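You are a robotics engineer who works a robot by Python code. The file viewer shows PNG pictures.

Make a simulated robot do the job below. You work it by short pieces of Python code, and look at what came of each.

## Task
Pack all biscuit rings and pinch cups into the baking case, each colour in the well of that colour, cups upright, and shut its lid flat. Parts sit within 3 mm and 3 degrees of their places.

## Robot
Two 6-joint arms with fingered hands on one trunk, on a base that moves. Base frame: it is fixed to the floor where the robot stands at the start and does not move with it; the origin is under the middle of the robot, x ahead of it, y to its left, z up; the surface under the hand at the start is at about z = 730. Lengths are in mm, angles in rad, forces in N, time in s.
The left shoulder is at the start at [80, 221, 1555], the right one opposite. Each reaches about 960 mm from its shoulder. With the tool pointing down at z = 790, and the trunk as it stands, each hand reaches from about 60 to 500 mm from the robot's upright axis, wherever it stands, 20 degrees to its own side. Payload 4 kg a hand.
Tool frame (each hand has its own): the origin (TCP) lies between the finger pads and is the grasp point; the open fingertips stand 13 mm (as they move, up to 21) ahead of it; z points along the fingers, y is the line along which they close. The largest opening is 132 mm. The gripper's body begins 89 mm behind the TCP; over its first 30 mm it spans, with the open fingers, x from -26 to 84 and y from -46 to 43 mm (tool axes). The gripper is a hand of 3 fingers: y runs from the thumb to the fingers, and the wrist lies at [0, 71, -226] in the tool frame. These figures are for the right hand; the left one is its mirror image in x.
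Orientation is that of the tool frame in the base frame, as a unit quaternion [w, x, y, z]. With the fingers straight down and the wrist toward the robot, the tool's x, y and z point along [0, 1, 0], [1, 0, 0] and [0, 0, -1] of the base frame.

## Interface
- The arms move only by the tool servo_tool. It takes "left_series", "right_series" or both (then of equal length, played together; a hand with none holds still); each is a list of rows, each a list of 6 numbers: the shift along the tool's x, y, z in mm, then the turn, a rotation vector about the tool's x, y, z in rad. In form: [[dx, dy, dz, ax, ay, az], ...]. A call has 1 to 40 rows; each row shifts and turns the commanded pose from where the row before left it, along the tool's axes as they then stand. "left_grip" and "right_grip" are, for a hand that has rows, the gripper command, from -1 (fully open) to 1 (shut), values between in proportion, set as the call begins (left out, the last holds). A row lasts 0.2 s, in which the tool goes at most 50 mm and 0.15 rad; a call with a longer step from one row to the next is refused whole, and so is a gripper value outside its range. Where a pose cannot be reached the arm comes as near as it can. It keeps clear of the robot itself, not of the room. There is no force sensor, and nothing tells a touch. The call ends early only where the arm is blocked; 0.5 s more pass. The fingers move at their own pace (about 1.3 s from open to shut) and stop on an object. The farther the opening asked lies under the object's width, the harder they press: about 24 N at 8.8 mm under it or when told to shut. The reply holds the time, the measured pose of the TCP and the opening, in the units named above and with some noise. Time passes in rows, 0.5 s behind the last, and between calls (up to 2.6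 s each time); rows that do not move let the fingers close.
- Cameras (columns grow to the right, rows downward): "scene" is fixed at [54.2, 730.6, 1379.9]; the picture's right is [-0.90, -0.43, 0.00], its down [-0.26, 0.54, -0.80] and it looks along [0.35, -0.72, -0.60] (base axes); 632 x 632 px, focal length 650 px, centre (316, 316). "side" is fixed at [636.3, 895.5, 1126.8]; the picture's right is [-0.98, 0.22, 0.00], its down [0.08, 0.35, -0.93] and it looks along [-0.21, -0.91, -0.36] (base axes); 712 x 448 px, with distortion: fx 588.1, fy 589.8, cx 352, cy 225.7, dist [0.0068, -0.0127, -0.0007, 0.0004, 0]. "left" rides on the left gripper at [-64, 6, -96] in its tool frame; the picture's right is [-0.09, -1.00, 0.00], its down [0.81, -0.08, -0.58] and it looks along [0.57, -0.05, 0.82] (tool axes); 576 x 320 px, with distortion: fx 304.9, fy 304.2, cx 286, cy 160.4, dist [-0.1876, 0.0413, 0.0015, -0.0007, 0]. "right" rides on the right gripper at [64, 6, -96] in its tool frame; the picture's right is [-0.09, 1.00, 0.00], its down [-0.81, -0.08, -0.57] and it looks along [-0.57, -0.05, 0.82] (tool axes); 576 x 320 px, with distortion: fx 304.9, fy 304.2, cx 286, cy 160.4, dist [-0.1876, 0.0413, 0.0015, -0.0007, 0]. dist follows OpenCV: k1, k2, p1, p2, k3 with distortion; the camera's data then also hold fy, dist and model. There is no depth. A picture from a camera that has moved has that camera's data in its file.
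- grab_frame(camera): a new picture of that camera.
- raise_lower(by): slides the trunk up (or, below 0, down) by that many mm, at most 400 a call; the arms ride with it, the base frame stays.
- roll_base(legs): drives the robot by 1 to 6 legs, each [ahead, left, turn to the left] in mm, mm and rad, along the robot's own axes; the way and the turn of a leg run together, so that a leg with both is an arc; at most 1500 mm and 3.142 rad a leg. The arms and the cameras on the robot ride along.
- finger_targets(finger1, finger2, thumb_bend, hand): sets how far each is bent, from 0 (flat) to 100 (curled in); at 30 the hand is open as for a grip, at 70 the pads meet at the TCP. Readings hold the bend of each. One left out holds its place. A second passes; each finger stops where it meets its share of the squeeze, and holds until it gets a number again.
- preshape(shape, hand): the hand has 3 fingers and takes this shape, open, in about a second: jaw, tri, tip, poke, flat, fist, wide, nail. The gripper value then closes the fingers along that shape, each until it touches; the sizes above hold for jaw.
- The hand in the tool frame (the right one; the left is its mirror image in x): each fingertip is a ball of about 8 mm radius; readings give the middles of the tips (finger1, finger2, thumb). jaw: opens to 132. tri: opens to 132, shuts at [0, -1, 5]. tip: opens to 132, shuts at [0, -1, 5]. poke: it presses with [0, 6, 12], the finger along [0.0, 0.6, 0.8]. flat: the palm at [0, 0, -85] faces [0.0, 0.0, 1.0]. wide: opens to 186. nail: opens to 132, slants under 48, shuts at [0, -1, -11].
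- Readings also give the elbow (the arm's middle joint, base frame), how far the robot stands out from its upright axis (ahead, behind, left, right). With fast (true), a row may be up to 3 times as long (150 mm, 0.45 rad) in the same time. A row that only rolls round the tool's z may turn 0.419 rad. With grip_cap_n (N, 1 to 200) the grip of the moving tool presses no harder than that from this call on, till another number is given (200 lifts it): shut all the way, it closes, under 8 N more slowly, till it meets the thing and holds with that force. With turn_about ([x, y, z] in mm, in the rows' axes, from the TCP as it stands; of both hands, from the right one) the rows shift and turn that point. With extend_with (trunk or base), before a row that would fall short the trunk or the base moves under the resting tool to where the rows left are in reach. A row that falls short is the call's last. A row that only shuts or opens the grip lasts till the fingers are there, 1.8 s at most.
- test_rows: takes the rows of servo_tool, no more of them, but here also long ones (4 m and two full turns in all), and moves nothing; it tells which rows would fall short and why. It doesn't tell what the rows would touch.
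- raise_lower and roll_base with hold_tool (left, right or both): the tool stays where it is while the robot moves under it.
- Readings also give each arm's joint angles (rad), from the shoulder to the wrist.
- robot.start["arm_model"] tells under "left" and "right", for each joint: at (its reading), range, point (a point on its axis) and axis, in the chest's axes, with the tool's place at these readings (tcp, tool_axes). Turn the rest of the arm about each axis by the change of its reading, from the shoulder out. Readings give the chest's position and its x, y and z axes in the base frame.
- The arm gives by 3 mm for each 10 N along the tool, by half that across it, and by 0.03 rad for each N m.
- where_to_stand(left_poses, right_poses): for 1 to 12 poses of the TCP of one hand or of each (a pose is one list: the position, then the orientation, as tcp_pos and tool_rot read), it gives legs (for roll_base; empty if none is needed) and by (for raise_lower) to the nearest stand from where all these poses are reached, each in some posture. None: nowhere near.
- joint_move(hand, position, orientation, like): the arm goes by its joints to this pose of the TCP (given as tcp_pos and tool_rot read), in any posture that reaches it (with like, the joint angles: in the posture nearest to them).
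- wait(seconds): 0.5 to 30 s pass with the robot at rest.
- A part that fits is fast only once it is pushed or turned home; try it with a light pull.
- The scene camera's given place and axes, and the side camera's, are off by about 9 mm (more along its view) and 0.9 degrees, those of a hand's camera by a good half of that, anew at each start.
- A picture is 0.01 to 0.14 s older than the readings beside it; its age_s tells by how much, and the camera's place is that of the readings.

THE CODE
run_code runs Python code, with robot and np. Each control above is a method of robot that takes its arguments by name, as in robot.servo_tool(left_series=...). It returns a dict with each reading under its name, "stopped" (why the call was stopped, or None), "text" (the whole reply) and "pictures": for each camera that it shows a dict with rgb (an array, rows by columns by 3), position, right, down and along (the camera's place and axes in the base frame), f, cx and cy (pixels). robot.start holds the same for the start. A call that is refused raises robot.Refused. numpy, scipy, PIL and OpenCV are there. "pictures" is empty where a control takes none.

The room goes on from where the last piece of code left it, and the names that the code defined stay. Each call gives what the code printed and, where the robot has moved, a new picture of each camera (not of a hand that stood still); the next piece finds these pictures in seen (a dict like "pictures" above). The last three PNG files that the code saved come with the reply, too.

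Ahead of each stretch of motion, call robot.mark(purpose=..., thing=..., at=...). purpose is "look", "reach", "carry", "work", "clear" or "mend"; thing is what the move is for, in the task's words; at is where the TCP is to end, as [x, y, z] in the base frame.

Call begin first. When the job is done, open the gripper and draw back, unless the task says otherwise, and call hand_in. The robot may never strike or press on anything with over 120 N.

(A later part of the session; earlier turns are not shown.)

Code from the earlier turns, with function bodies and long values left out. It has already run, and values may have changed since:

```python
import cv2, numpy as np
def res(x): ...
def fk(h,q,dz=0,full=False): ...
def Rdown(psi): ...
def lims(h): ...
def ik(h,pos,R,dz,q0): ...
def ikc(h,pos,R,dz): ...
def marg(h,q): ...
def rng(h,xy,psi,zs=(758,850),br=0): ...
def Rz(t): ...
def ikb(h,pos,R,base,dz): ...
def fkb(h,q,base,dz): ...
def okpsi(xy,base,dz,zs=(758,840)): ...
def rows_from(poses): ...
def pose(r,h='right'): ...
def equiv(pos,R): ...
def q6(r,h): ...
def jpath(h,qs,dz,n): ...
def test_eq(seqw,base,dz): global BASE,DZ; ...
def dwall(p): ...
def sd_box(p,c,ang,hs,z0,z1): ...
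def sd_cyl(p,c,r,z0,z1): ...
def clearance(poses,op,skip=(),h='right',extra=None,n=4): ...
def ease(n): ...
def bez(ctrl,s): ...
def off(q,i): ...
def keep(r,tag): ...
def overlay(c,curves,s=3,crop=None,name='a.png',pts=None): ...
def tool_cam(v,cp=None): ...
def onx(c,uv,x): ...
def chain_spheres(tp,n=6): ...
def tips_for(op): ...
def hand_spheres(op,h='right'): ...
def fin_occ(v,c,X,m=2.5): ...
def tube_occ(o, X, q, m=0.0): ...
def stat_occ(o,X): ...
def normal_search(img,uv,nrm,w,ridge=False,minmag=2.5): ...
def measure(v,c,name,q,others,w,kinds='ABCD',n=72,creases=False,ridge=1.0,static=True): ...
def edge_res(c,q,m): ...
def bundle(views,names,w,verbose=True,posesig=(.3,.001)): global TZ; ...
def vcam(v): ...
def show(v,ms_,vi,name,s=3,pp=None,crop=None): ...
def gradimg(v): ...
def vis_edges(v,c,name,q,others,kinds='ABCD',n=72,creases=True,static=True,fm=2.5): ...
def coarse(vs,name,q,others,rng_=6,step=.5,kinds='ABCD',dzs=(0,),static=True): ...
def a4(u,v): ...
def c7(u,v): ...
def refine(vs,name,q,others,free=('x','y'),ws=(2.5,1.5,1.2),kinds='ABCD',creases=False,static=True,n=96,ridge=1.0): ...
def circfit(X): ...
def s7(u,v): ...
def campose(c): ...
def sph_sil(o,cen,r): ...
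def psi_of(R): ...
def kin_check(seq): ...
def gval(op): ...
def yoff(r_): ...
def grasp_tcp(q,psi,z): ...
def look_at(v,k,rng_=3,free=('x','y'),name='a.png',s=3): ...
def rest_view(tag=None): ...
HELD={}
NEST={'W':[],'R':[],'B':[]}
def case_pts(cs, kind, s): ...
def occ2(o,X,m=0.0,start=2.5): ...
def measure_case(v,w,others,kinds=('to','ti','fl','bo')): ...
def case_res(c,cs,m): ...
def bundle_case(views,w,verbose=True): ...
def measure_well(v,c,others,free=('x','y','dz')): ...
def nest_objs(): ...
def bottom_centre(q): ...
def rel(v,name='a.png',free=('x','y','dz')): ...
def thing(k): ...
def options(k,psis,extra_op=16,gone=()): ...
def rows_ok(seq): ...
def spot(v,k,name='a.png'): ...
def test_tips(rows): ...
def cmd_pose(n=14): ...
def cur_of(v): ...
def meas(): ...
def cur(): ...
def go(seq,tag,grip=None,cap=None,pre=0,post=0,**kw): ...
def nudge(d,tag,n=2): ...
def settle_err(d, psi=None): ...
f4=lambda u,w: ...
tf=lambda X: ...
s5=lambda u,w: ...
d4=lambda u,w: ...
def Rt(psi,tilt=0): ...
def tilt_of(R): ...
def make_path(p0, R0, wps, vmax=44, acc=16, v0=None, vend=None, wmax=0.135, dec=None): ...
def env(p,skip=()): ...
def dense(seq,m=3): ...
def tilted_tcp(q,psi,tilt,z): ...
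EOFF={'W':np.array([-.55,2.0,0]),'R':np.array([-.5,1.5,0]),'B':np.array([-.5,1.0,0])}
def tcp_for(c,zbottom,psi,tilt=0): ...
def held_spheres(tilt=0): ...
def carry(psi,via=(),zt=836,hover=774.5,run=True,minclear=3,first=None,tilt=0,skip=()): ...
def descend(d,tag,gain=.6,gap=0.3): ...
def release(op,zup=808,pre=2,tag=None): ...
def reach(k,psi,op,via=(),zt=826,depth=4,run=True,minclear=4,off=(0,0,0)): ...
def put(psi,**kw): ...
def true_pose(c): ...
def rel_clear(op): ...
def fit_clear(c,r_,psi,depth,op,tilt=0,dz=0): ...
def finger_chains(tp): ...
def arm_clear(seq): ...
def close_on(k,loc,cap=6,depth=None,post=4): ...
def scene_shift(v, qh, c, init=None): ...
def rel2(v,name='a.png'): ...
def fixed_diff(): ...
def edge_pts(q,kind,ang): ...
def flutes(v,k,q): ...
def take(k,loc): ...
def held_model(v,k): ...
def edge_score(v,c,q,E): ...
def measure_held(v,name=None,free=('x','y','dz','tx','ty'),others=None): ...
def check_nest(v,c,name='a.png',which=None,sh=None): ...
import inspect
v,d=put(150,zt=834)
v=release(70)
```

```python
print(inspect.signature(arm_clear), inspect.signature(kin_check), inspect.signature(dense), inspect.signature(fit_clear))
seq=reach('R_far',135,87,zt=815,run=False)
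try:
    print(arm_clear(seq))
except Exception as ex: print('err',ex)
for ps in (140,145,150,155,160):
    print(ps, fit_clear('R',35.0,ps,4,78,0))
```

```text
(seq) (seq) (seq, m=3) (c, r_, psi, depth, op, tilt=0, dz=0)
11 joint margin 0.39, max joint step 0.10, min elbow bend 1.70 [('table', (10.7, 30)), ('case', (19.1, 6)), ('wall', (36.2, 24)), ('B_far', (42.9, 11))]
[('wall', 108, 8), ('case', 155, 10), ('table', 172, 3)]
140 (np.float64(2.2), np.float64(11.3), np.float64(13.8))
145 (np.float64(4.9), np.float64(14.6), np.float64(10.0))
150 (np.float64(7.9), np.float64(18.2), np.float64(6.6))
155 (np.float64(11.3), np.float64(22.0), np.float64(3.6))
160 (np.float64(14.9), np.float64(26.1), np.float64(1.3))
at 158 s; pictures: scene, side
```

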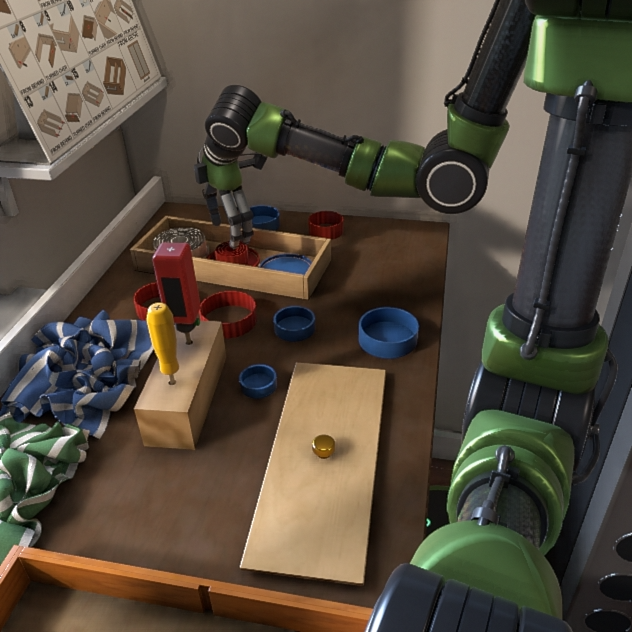

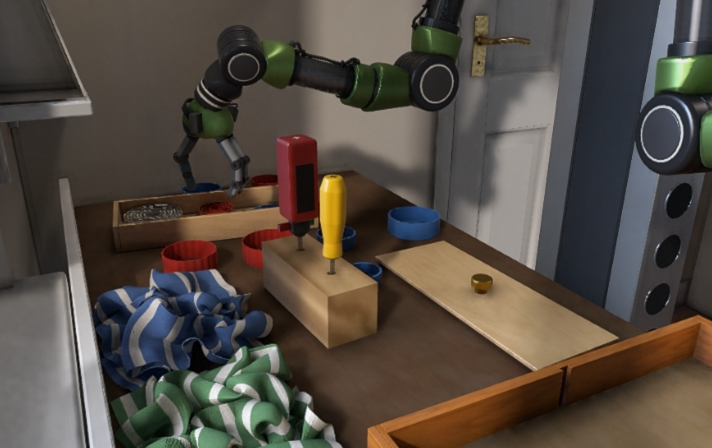

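```python
v=reach('R_far',135,87,zt=815)
q,loc,e=spot(v,'R_far')
q,loc=flutes(v,'R_far',q)
print(q)
```

```text
11 joint margin 0.39, max joint step 0.10, min elbow bend 1.70 [('table', (10.7, 30)), ('case', (19.1, 6)), ('wall', (36.2, 24)), ('B_far', (42.9, 11))]
[at R_far] rows 10 cmd [ 543.9 -328.2  755.9] cam-cmd [-1.8 -0.3 -0.1] read-cmd [-1.  -0.7  0.6] rot [-2.7 -0.3 -0.7] open 88.5 base [39.5, 11.8, 0.241] chest 1344.3 t 160.4
R_far seen shift [0.6 1.  0. ] fit 0.46 n 132 rim centre in tool [-2.3 -0.5 -4.1]
 flutes 20 A 0.44 r 35.32 t 1.44 fit 0.1 z 759.2 loc [-2.6 -0.6 -3.4]
{'x': np.float64(544.3886986052711), 'y': np.float64(-327.0927259136171), 'z': np.float64(759.2195651061536), 'r': np.float64(35.32455770838849), 't': np.float64(1.4410189488016165), 'zb': np.float64(729.1696880923901), 'n': 20, 'A': np.float64(0.4390423103942182), 'ph': np.float64(0.0653173265899807)}
at 160 s; pictures: scene, right, side, a.png
```

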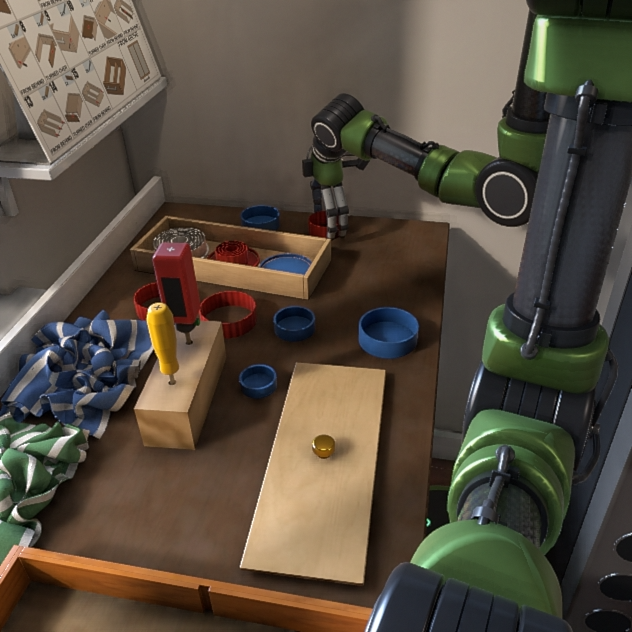

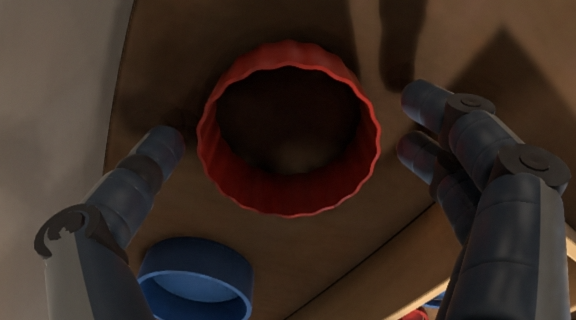

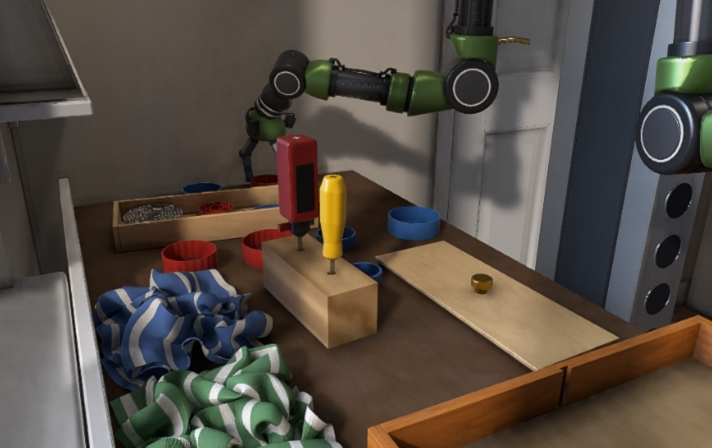

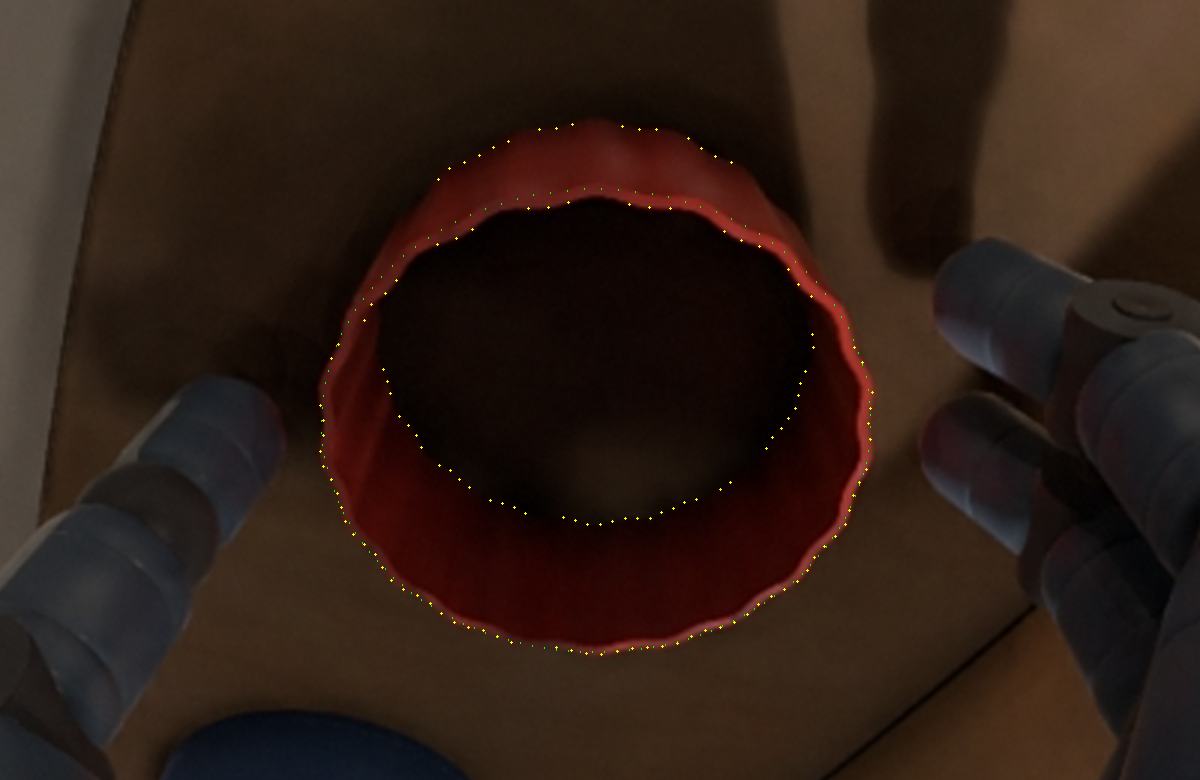

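```python
v=close_on('R_far',loc,post=4)
HELD['q']['r']=35.15
r_=carry(150,zt=834,run=False)
```

```text
[grip R_far] rows 5 cmd [ 546.1 -327.4  755.9] cam-cmd [-1.7 -0.1  0.8] read-cmd [-1.   0.9  0.2] rot [-2.1 -0.3 -1.4] open 64.8 base [39.5, 11.8, 0.241] chest 1344.3 t 161.9
held R_far rim [ 543.6 -326.1  760.7] tilt deg [-0.5 -0.2] in tool [-0.4  1.5 -4. ] fit 0.09 n 457
 tips [[12.3, 40.6, 5.3], [-12.5, 41.2, 4.7], [-0.3, -40.4, 3.9]]
13 joint margin 0.37, max joint step 0.10, min elbow bend 1.68 [('case', (24.6, 30)), ('table', (30.0, 0)), ('wall', (41.0, 0)), ('B_far', (60.4, 9))]
at 162 s; pictures: scene, right, side
```

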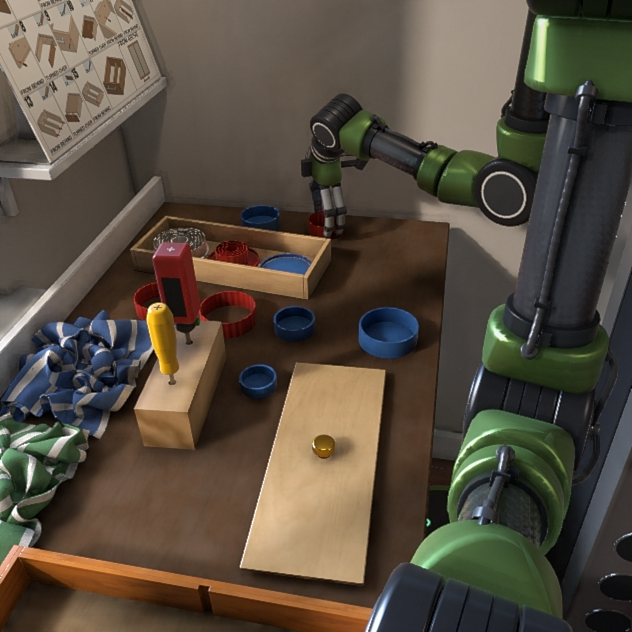

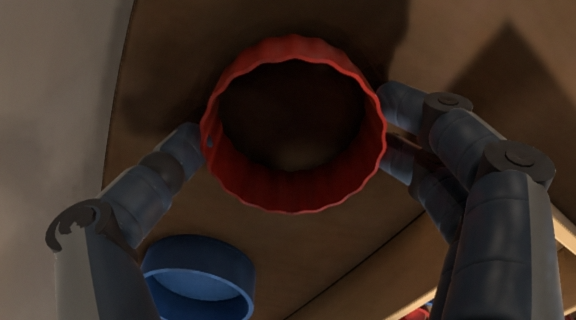

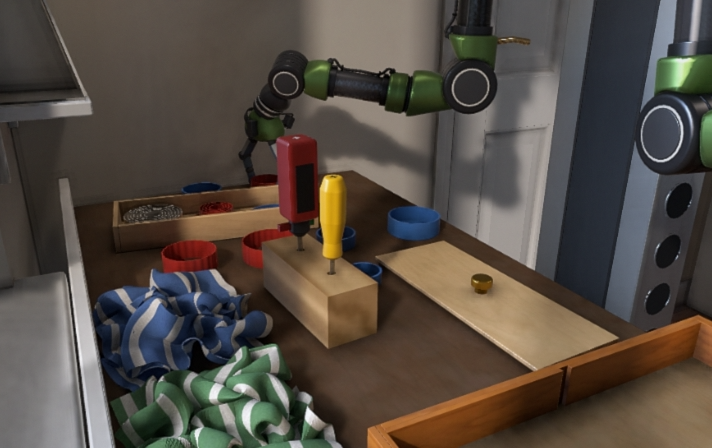

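```python
v,d=put(149,zt=834)
print(d)
```

```text
13 joint margin 0.37, max joint step 0.10, min elbow bend 1.68 [('case', (24.2, 30)), ('table', (30.0, 0)), ('wall', (41.0, 0)), ('B_far', (60.3, 9))]
[hover R_far] rows 12 cmd [ 653.5 -142.5  800.6] cam-cmd [-1.2  0.2  0.2] read-cmd [-0.4  1.5  0.3] rot [-6.4  1.2  1.5] open 64.4 base [39.5, 11.8, 0.243] chest 1345.0 t 164.8
held R_far rim [ 651.2 -141.7  805.4] tilt deg [ 0.2 -0.6] in tool [ 0.1  1.2 -4.7] fit 0.16 n 437
well R seen shift [-0.8  0.4  0.7] fit 0.2 n 177
to go [ -0.6   0.1 -37.1]
  needed offset of the command [0.  0.2 0.4]
[down R_far] rows 6 cmd [ 653.2 -142.4  763.7] cam-cmd [-0.8 -0.5  0.2] read-cmd [-1.2 -0.2  1. ] rot [-5.7  2.   0.5] open 64.4 base [39.5, 11.8, 0.241] chest 1345.0 t 166.3
held R_far rim [ 651.3 -142.4  768.5] tilt deg [ 0.2 -0.5] in tool [ 0.1  1.2 -4.6] fit 0.12 n 347
well R seen shift [ 0.1  0.1 -0.8] fit 0.2 n 113
to go [ 0.4  0.4 -1.7]
  needed offset of the command [ 0.7  0.5 -0.9]
[ 0.40393448  0.377742   -1.65689033]
at 166 s; pictures: scene, right, side, b.png, a.png
```

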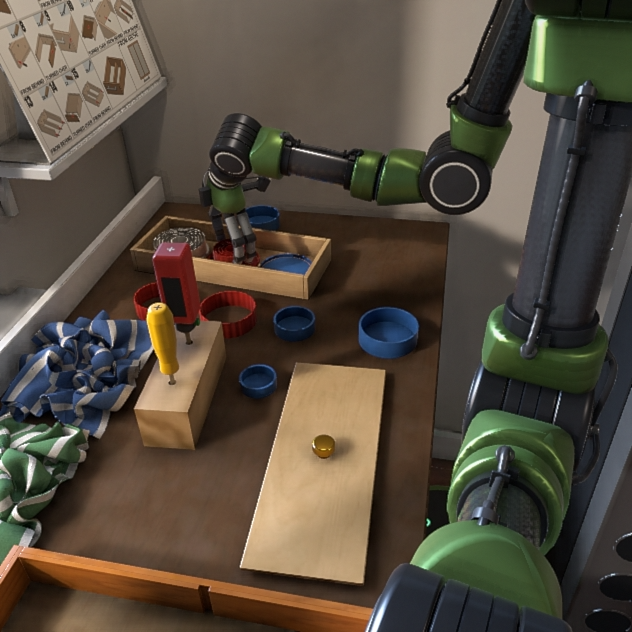

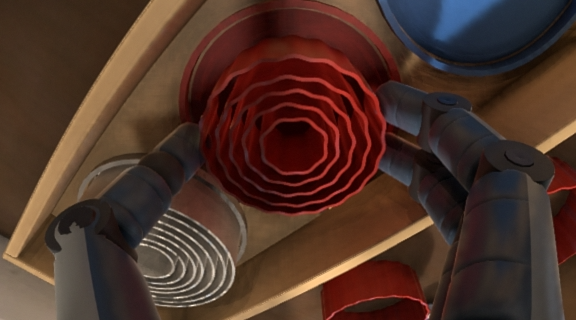

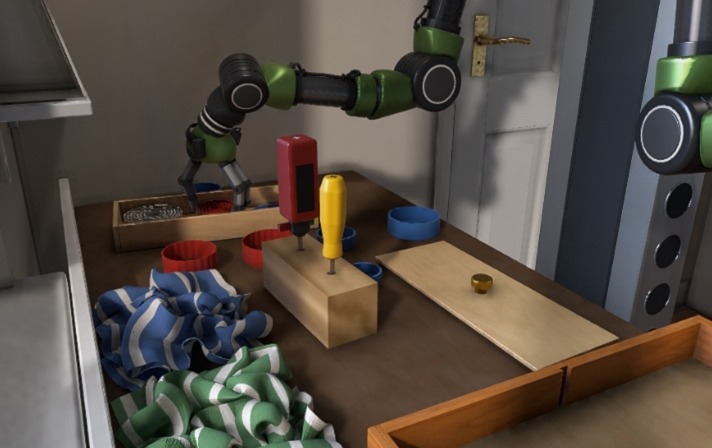

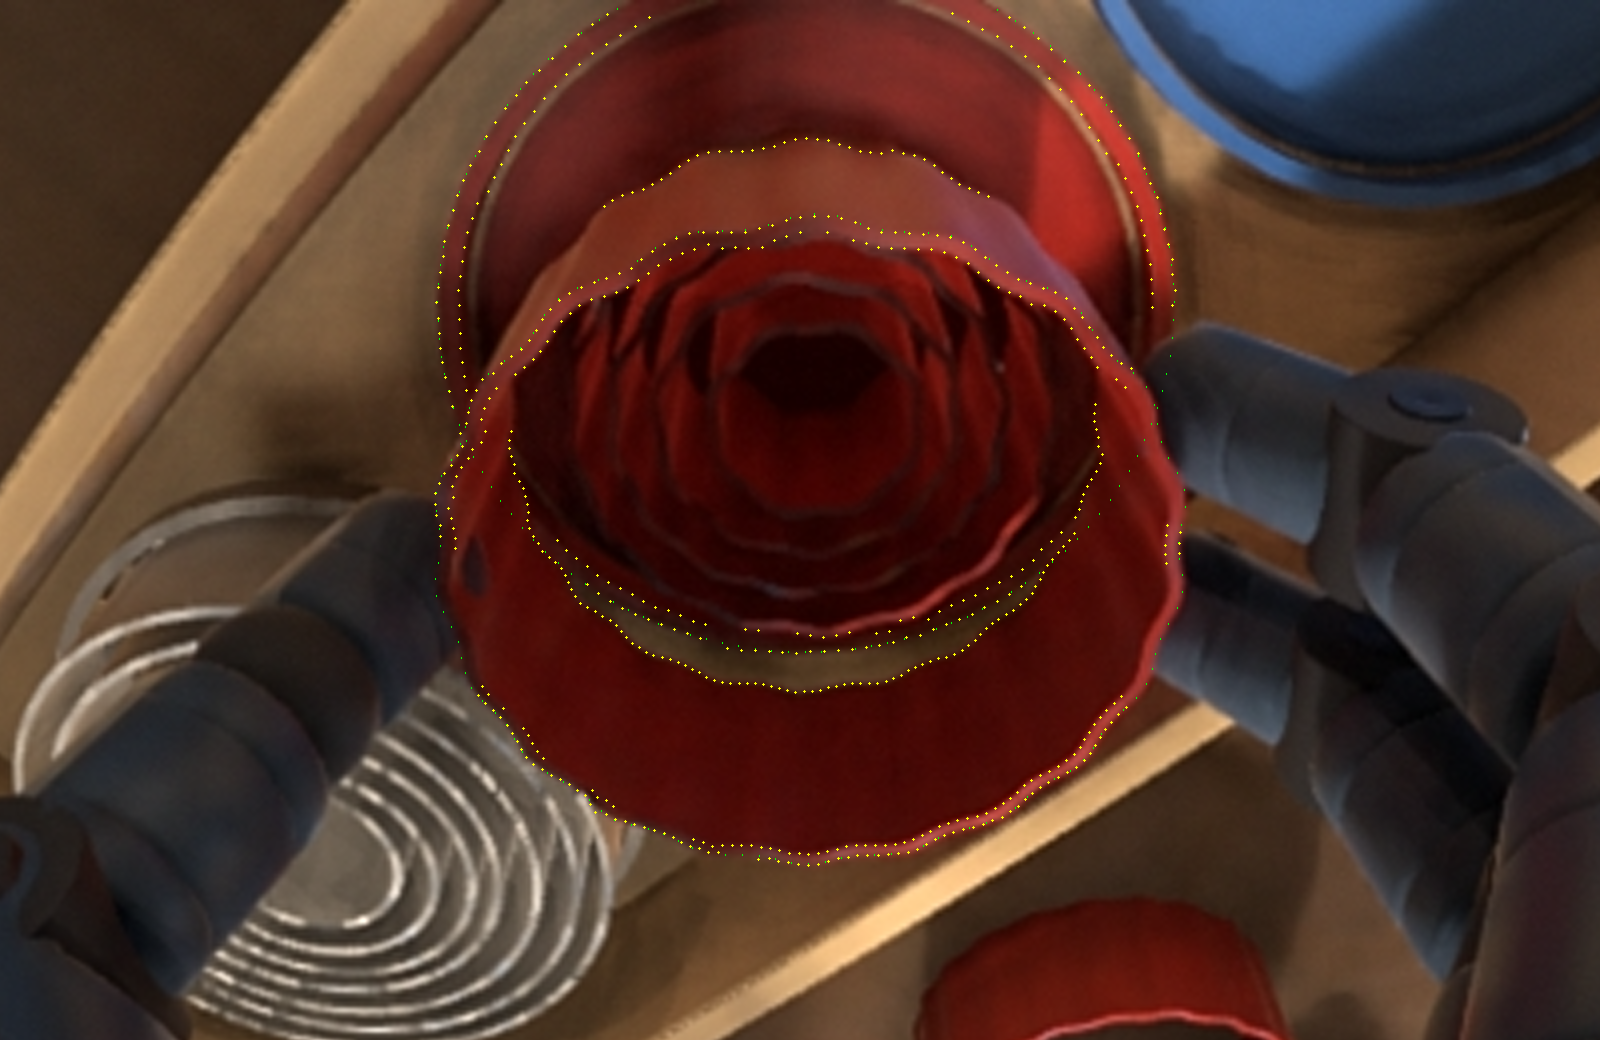

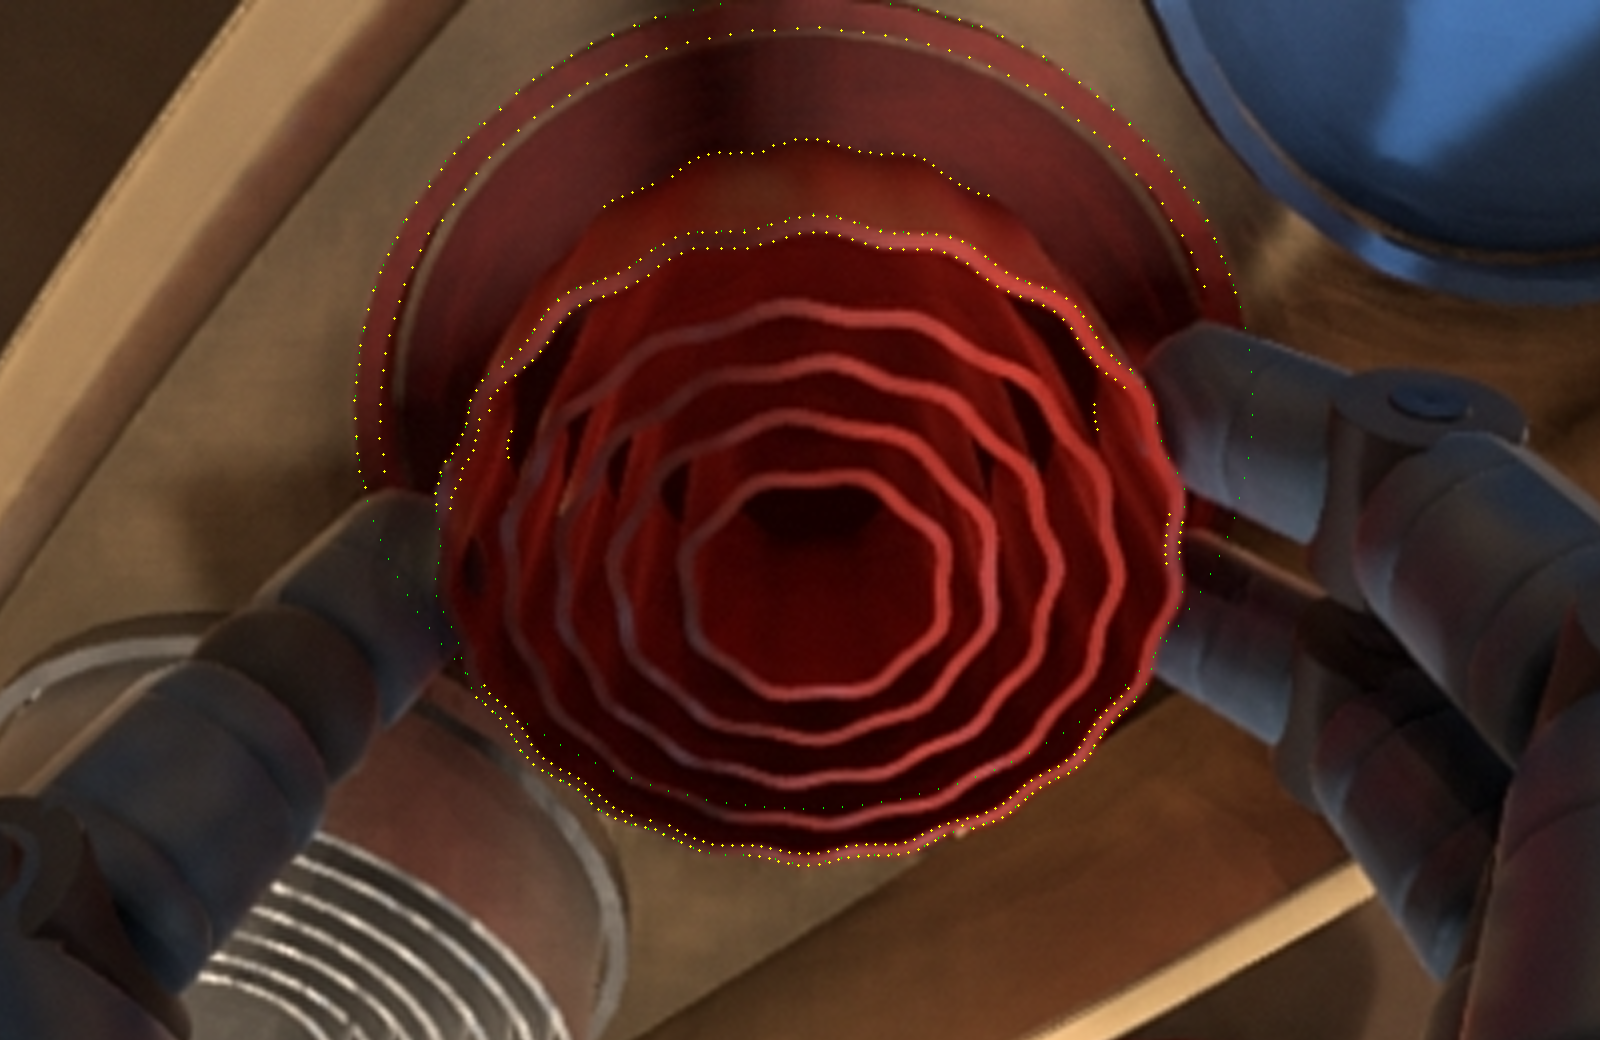

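```python
print(rel_clear(78))
v=release(78)
print(check_nest(v,'R'))
options('R_left',[150,155,160,165,170,175])
for r_,op in ((40.6,84),(40.6,88),(46.1,95),(46.1,98)):
    for dep in (4,2.5,1):
        print(r_,op,dep,[(ps,tuple(float(x) for x in fit_clear('R',r_,ps,dep,op,0))) for ps in (148,152,155,158,161)])
```

```text
[('case', (7.9, 0)), ('table', (18.5, 0))]
[left R_far] rows 6 cmd [ 653.2 -142.4  808. ] cam-cmd [-1.5 -1.6  0.7] read-cmd [-1.1 -0.8 -0.8] rot [-4.6  0.3  0.6] open 78.5 base [39.5, 11.8, 0.241] chest 1345.0 t 168.8
well R seen shift [-1.  -0.   1.4] fit 0.21 n 170
  R_tiny off centre [-0.7  0.3] fit 0.1 | z free: off [-0.7  0.3 -0.2] 0.11
  R_small off centre [ 0.2 -0.3] fit 0.11 | z free: off [ 0.2 -0.2 -0.1] 0.12
  R_med off centre [0.4 0.2] fit 0.25 | z free: off [ 0.5  0.5 -0.8] 0.08
  R_dark off centre [0.3 0.9] fit 0.08 | z free: off [0.2 0.9 0.1] 0.08
  R_far off centre [ 0.  -0.7] fit 0.12 | z free: off [ 0.1 -0.6 -0.2] 0.11
0.9365028767549306
R_left 150 joint margin 0.60, max joint step 0.07, min elbow bend 1.18 [('cloth', (1.3, 0)), ('table', (10.7, 0)), ('R_big', (23.5, 0)), ('case', (50.2, 0))]
R_left 155 joint margin 0.65, max joint step 0.07, min elbow bend 1.20 [('cloth', (4.7, 0)), ('table', (10.7, 0)), ('R_big', (19.8, 0)), ('case', (54.6, 0))]
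R_left 160 joint margin 0.69, max joint step 0.07, min elbow bend 1.22 [('cloth', (8.4, 0)), ('table', (10.7, 0)), ('R_big', (16.7, 0)), ('redtool', (58.7, 0))]
R_left 165 joint margin 0.61, max joint step 0.07, min elbow bend 1.24 [('table', (10.7, 0)), ('cloth', (12.5, 0)), ('R_big', (14.3, 0)), ('redtool', (62.0, 0))]
R_left 170 joint margin 0.52, max joint step 0.07, min elbow bend 1.26 [('table', (10.7, 0)), ('R_big', (12.7, 0)), ('cloth', (16.8, 0)), ('redtool', (65.8, 0))]
R_left 175 joint margin 0.42, max joint step 0.07, min elbow bend 1.28 [('table', (10.7, 0)), ('R_big', (11.9, 0)), ('cloth', (21.4, 0)), ('shelf', (66.2, 3))]
40.6 84 4 [(148, (5.3, 15.3, 6.8)), (152, (7.9, 18.4, 4.0)), (155, (10.1, 20.8, 2.1)), (158, (12.4, 23.3, 0.5)), (161, (14.7, 25.9, -0.8))]
40.6 84 2.5 [(148, (5.5, 15.6, 7.2)), (152, (8.1, 18.6, 4.5)), (155, (10.3, 21.0, 2.7)), (158, (12.5, 23.5, 1.2)), (161, (14.9, 26.1, -0.1))]
40.6 84 1 [(148, (5.9, 15.9, 7.7)), (152, (8.5, 19.0, 5.1)), (155, (10.6, 21.4, 3.4)), (158, (12.8, 23.8, 2.0)), (161, (15.1, 26.4, 0.9))]
40.6 88 4 [(148, (4.4, 14.3, 6.1)), (152, (7.1, 17.5, 3.1)), (155, (9.3, 20.0, 1.2)), (158, (11.7, 22.6, -0.5)), (161, (14.1, 25.2, -1.9))]
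40.6 88 2.5 [(148, (4.6, 14.6, 6.5)), (152, (7.3, 17.7, 3.7)), (155, (9.5, 20.2, 1.8)), (158, (11.8, 22.8, 0.2)), (161, (14.2, 25.4, -1.0))]
40.6 88 1 [(148, (5.0, 15.0, 7.1)), (152, (7.7, 18.1, 4.3)), (155, (9.8, 20.6, 2.6)), (158, (12.1, 23.1, 1.0)), (161, (14.5, 25.7, -0.4))]
46.1 95 4 [(148, (3.2, 12.9, 5.1)), (152, (6.0, 16.2, 1.9)), (155, (8.3, 18.8, -0.1)), (158, (10.7, 21.5, -1.9)), (161, (13.3, 24.2, -3.4))]
46.1 95 2.5 [(148, (3.4, 13.2, 5.5)), (152, (6.3, 16.5, 2.5)), (155, (8.5, 19.1, 0.6)), (158, (10.9, 21.7, -1.1)), (161, (13.4, 24.5, -2.7))]
46.1 95 1 [(148, (3.9, 13.5, 6.0)), (152, (6.6, 16.8, 2.9)), (155, (8.8, 19.3, 0.8)), (158, (11.2, 22.0, -1.1)), (161, (13.7, 24.8, -2.7))]
46.1 98 4 [(148, (2.7, 12.5, 4.7)), (152, (5.6, 15.8, 1.5)), (155, (7.9, 18.4, -0.6)), (158, (10.4, 21.1, -2.5)), (161, (12.9, 23.9, -3.9))]
46.1 98 2.5 [(148, (3.0, 12.8, 5.2)), (152, (5.9, 16.1, 2.1)), (155, (8.1, 18.7, 0.1)), (158, (10.6, 21.4, -1.9)), (161, (13.1, 24.2, -3.6))]
46.1 98 1 [(148, (3.5, 12.9, 5.4)), (152, (6.2, 16.2, 2.2)), (155, (8.5, 18.8, 0.1)), (158, (10.8, 21.5, -1.9)), (161, (13.4, 24.3, -3.6))]
at 169 s; pictures: scene, right, side, a.png
```

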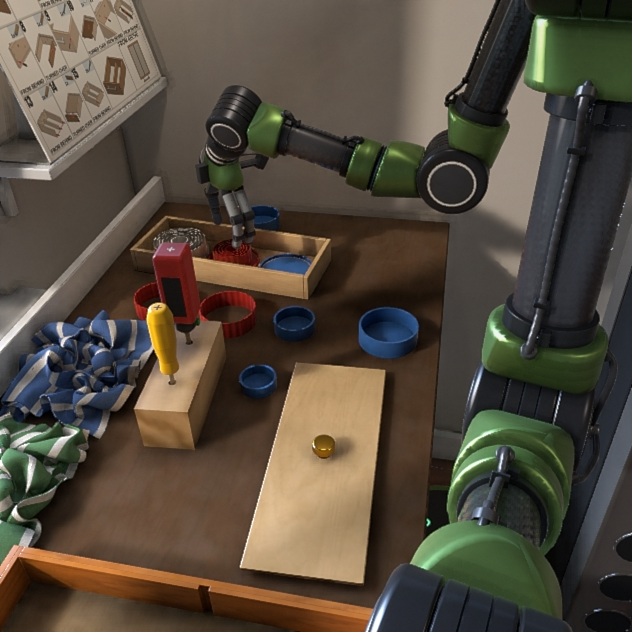

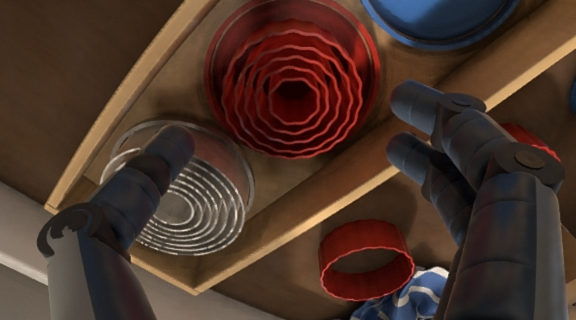

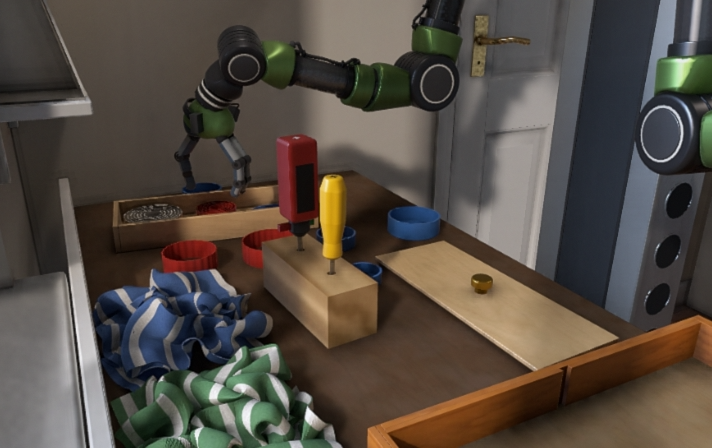

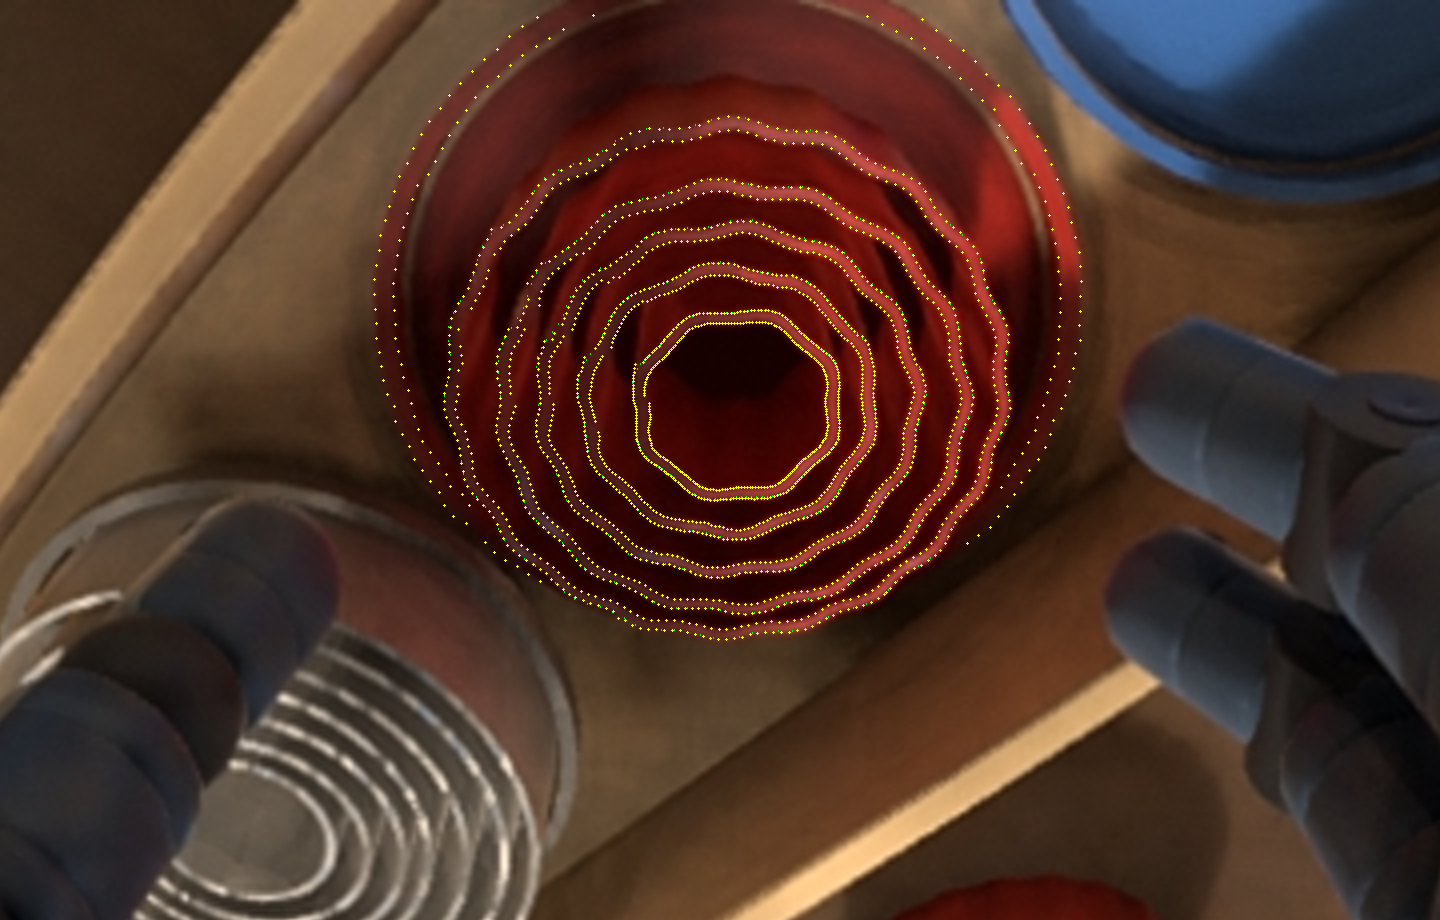

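```python
seq=reach('R_left',167,96,zt=815,depth=3,run=False)
print(arm_clear(seq))
```

```text
10 joint margin 0.58, max joint step 0.10, min elbow bend 1.25 [('table', (11.7, 27)), ('R_big', (13.9, 27)), ('cloth', (14.3, 24)), ('case', (17.2, 4))]
[('redtool', 61, 9), ('shelf', 116, 8), ('block', 144, 9)]
at 169 s; pictures: scene, side
```

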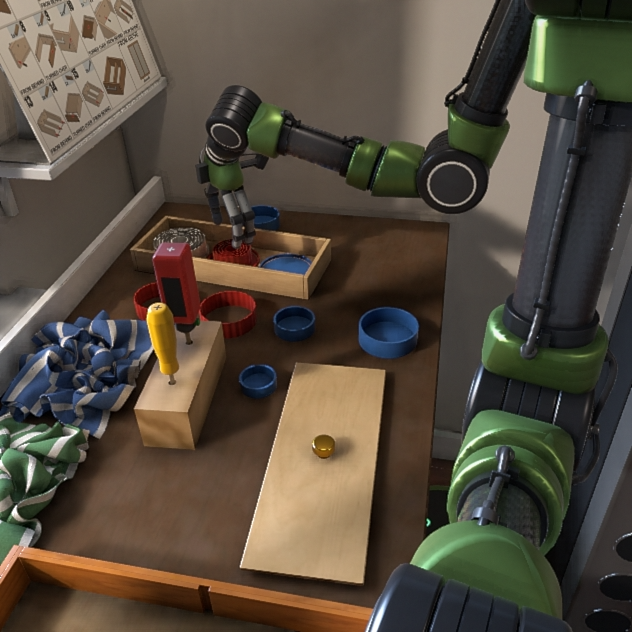

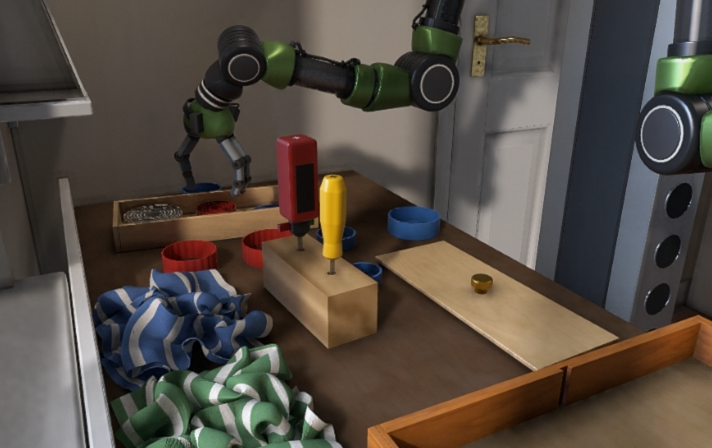

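```python
v=reach('R_left',167,97,zt=815,depth=3)
q,loc,e=spot(v,'R_left')
q,loc=flutes(v,'R_left',q)
print(q)
```

```text
10 joint margin 0.58, max joint step 0.10, min elbow bend 1.25 [('table', (11.7, 27)), ('R_big', (13.7, 27)), ('cloth', (14.2, 24)), ('case', (17.2, 4))]
[at R_left] rows 9 cmd [692.8  29.8 756.9] cam-cmd [0.3 2.3 0.8] read-cmd [0.3 3.3 0.3] rot [-0.   0.9 -3.1] open 97.4 base [39.5, 11.8, 0.243] chest 1345.0 t 171.2
R_left seen shift [ 0.9 -0.1  1.4] fit 0.54 n 143 rim centre in tool [ 2.4 -1.1 -3.7]
 flutes 22 A 0.42 r 40.55 t 1.37 fit 0.09 z 760.6 loc [ 2. -1. -3.]
{'x': np.float64(693.5860235729907), 'y': np.float64(29.906733514999377), 'z': np.float64(760.6263551059402), 'r': np.float64(40.5481012185572), 't': np.float64(1.3721677359330375), 'zb': np.float64(730.5764780921767), 'n': 22, 'A': np.float64(0.42266506007058785), 'ph': np.float64(-0.01255485403423305)}
at 171 s; pictures: scene, right, side, a.png
```

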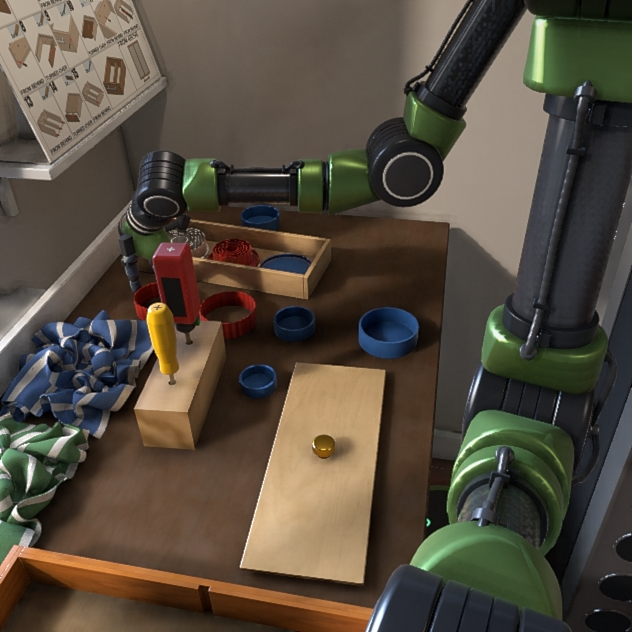

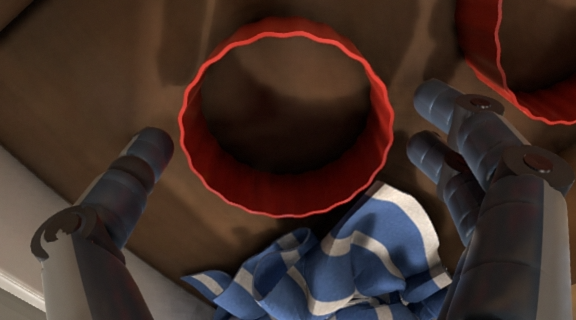

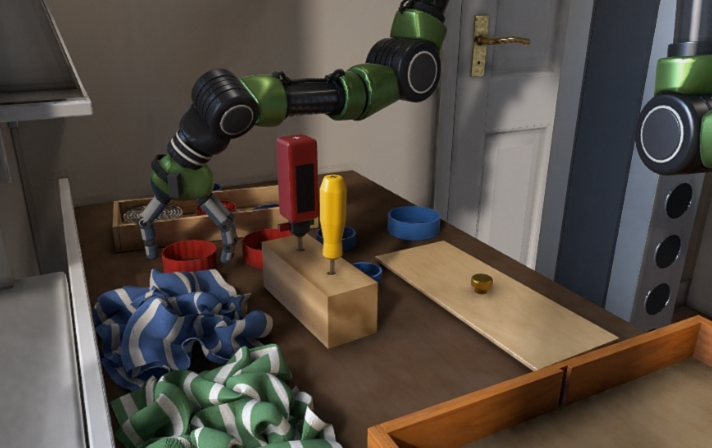

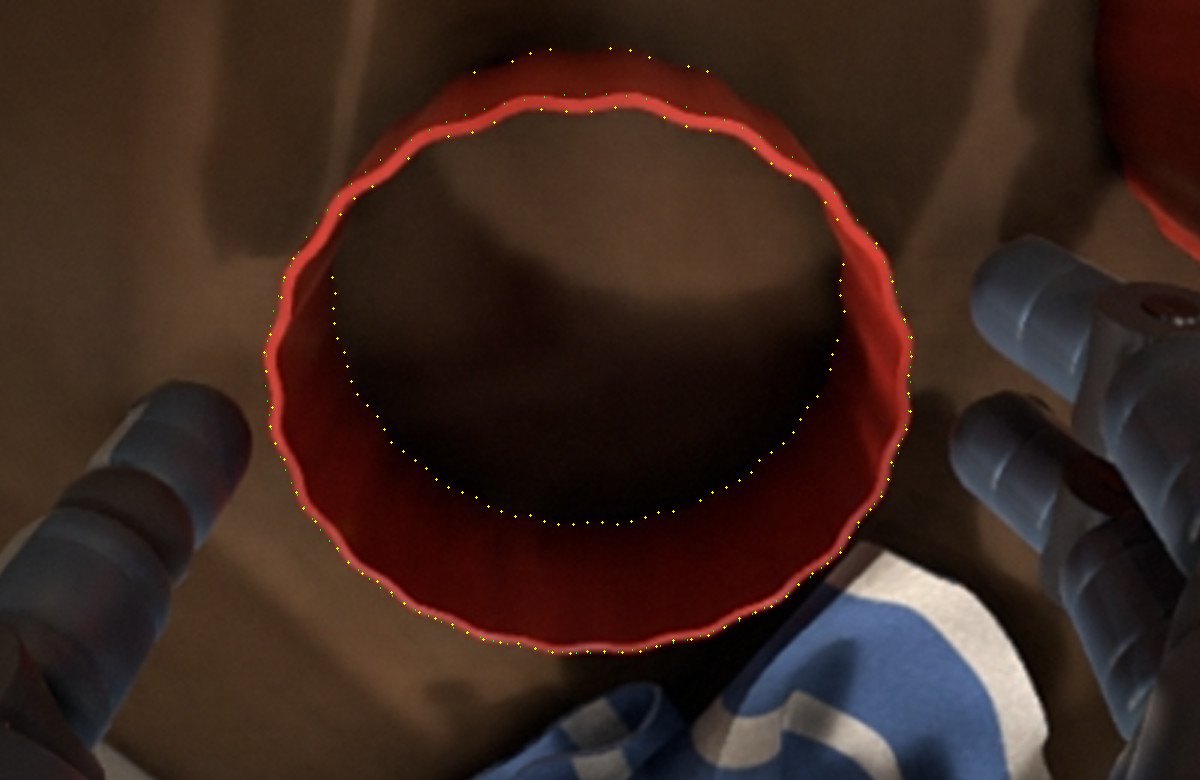

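```python
v=close_on('R_left',loc,depth=3,post=4)
r_=carry(155,zt=834,run=False)
```

```text
[grip R_left] rows 5 cmd [693.6  28.1 756.9] cam-cmd [-0.2  2.6  0.4] read-cmd [0.2 1.8 0.3] rot [ 0.   0.6 -3.1] open 75.5 base [39.5, 11.8, 0.241] chest 1345.0 t 172.7
held R_left rim [691.8  30.6 760.9] tilt deg [-0.1 -0.3] in tool [ 0.4  1.5 -3.6] fit 0.13 n 469
 tips [[12.1, 46.8, 4.9], [-12.0, 45.7, 4.8], [0.2, -47.6, 4.0]]
12 joint margin 0.46, max joint step 0.11, min elbow bend 1.25 [('case', (19.3, 27)), ('cloth', (23.5, 0)), ('table', (30.5, 0)), ('R_big', (31.9, 0))]
at 173 s; pictures: scene, right, side
```

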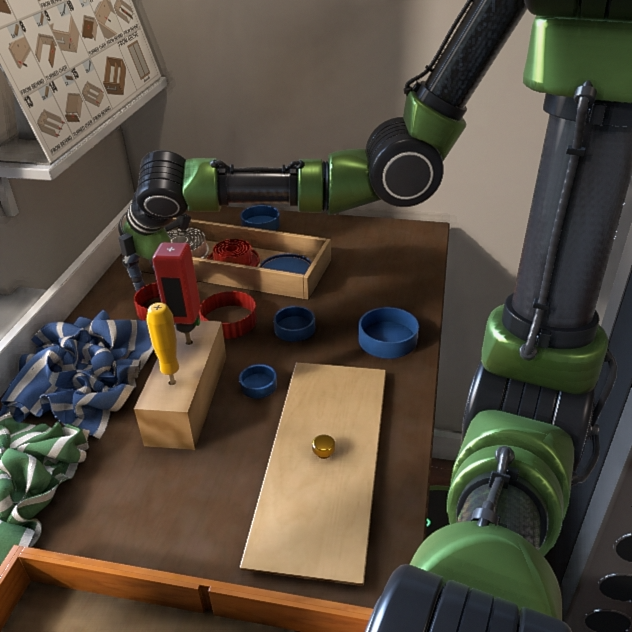

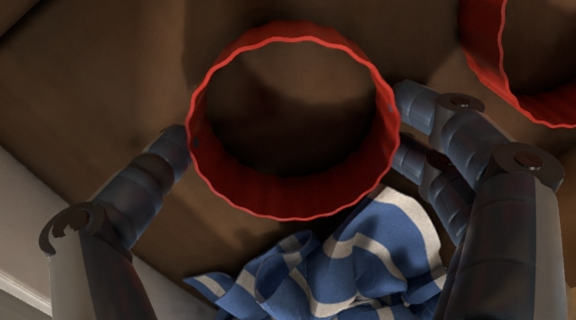

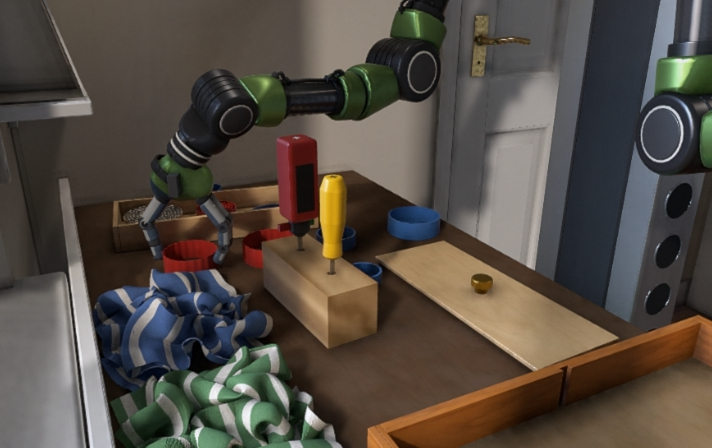

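```python
v,d=put(155,zt=834)
print(d)
```

```text
12 joint margin 0.46, max joint step 0.11, min elbow bend 1.25 [('case', (19.3, 27)), ('cloth', (23.5, 0)), ('table', (30.5, 0)), ('R_big', (31.9, 0))]
[hover R_left] rows 11 cmd [ 654.  -141.6  801. ] cam-cmd [-0.5 -0.3 -2.3] read-cmd [-0.2  0.5 -1.1] rot [-0.5  1.1 -4.3] open 75.6 base [39.5, 11.8, 0.241] chest 1345.0 t 175.5
held R_left rim [ 652.1 -141.6  802.2] tilt deg [-0.4 -0.4] in tool [ 0.4  1.4 -3.5] fit 0.19 n 431
well R seen shift [-0.1 -0.1 -0.5] fit 0.24 n 119
to go [ -0.6  -0.3 -35.1]
  needed offset of the command [0.2 0.3 1.8]
[down R_left] rows 5 cmd [ 653.6 -141.8  766.2] cam-cmd [-1.9  0.2 -0.1] read-cmd [-0.5  1.3  0.6] rot [-0.9  1.3 -2.3] open 75.6 base [39.5, 11.8, 0.241] chest 1345.0 t 176.8
held R_left rim [ 650.3 -141.3  769.7] tilt deg [-0.4 -0.3] in tool [ 0.4  1.4 -3.6] fit 0.14 n 342
well R seen shift [-0.6  0.6  0.7] fit 0.34 n 111
to go [ 0.8  0.2 -1.3]
  needed offset of the command [1.2 0.6 0.7]
[ 0.77747487  0.16438382 -1.34084098]
at 177 s; pictures: scene, right, side, b.png, a.png
```

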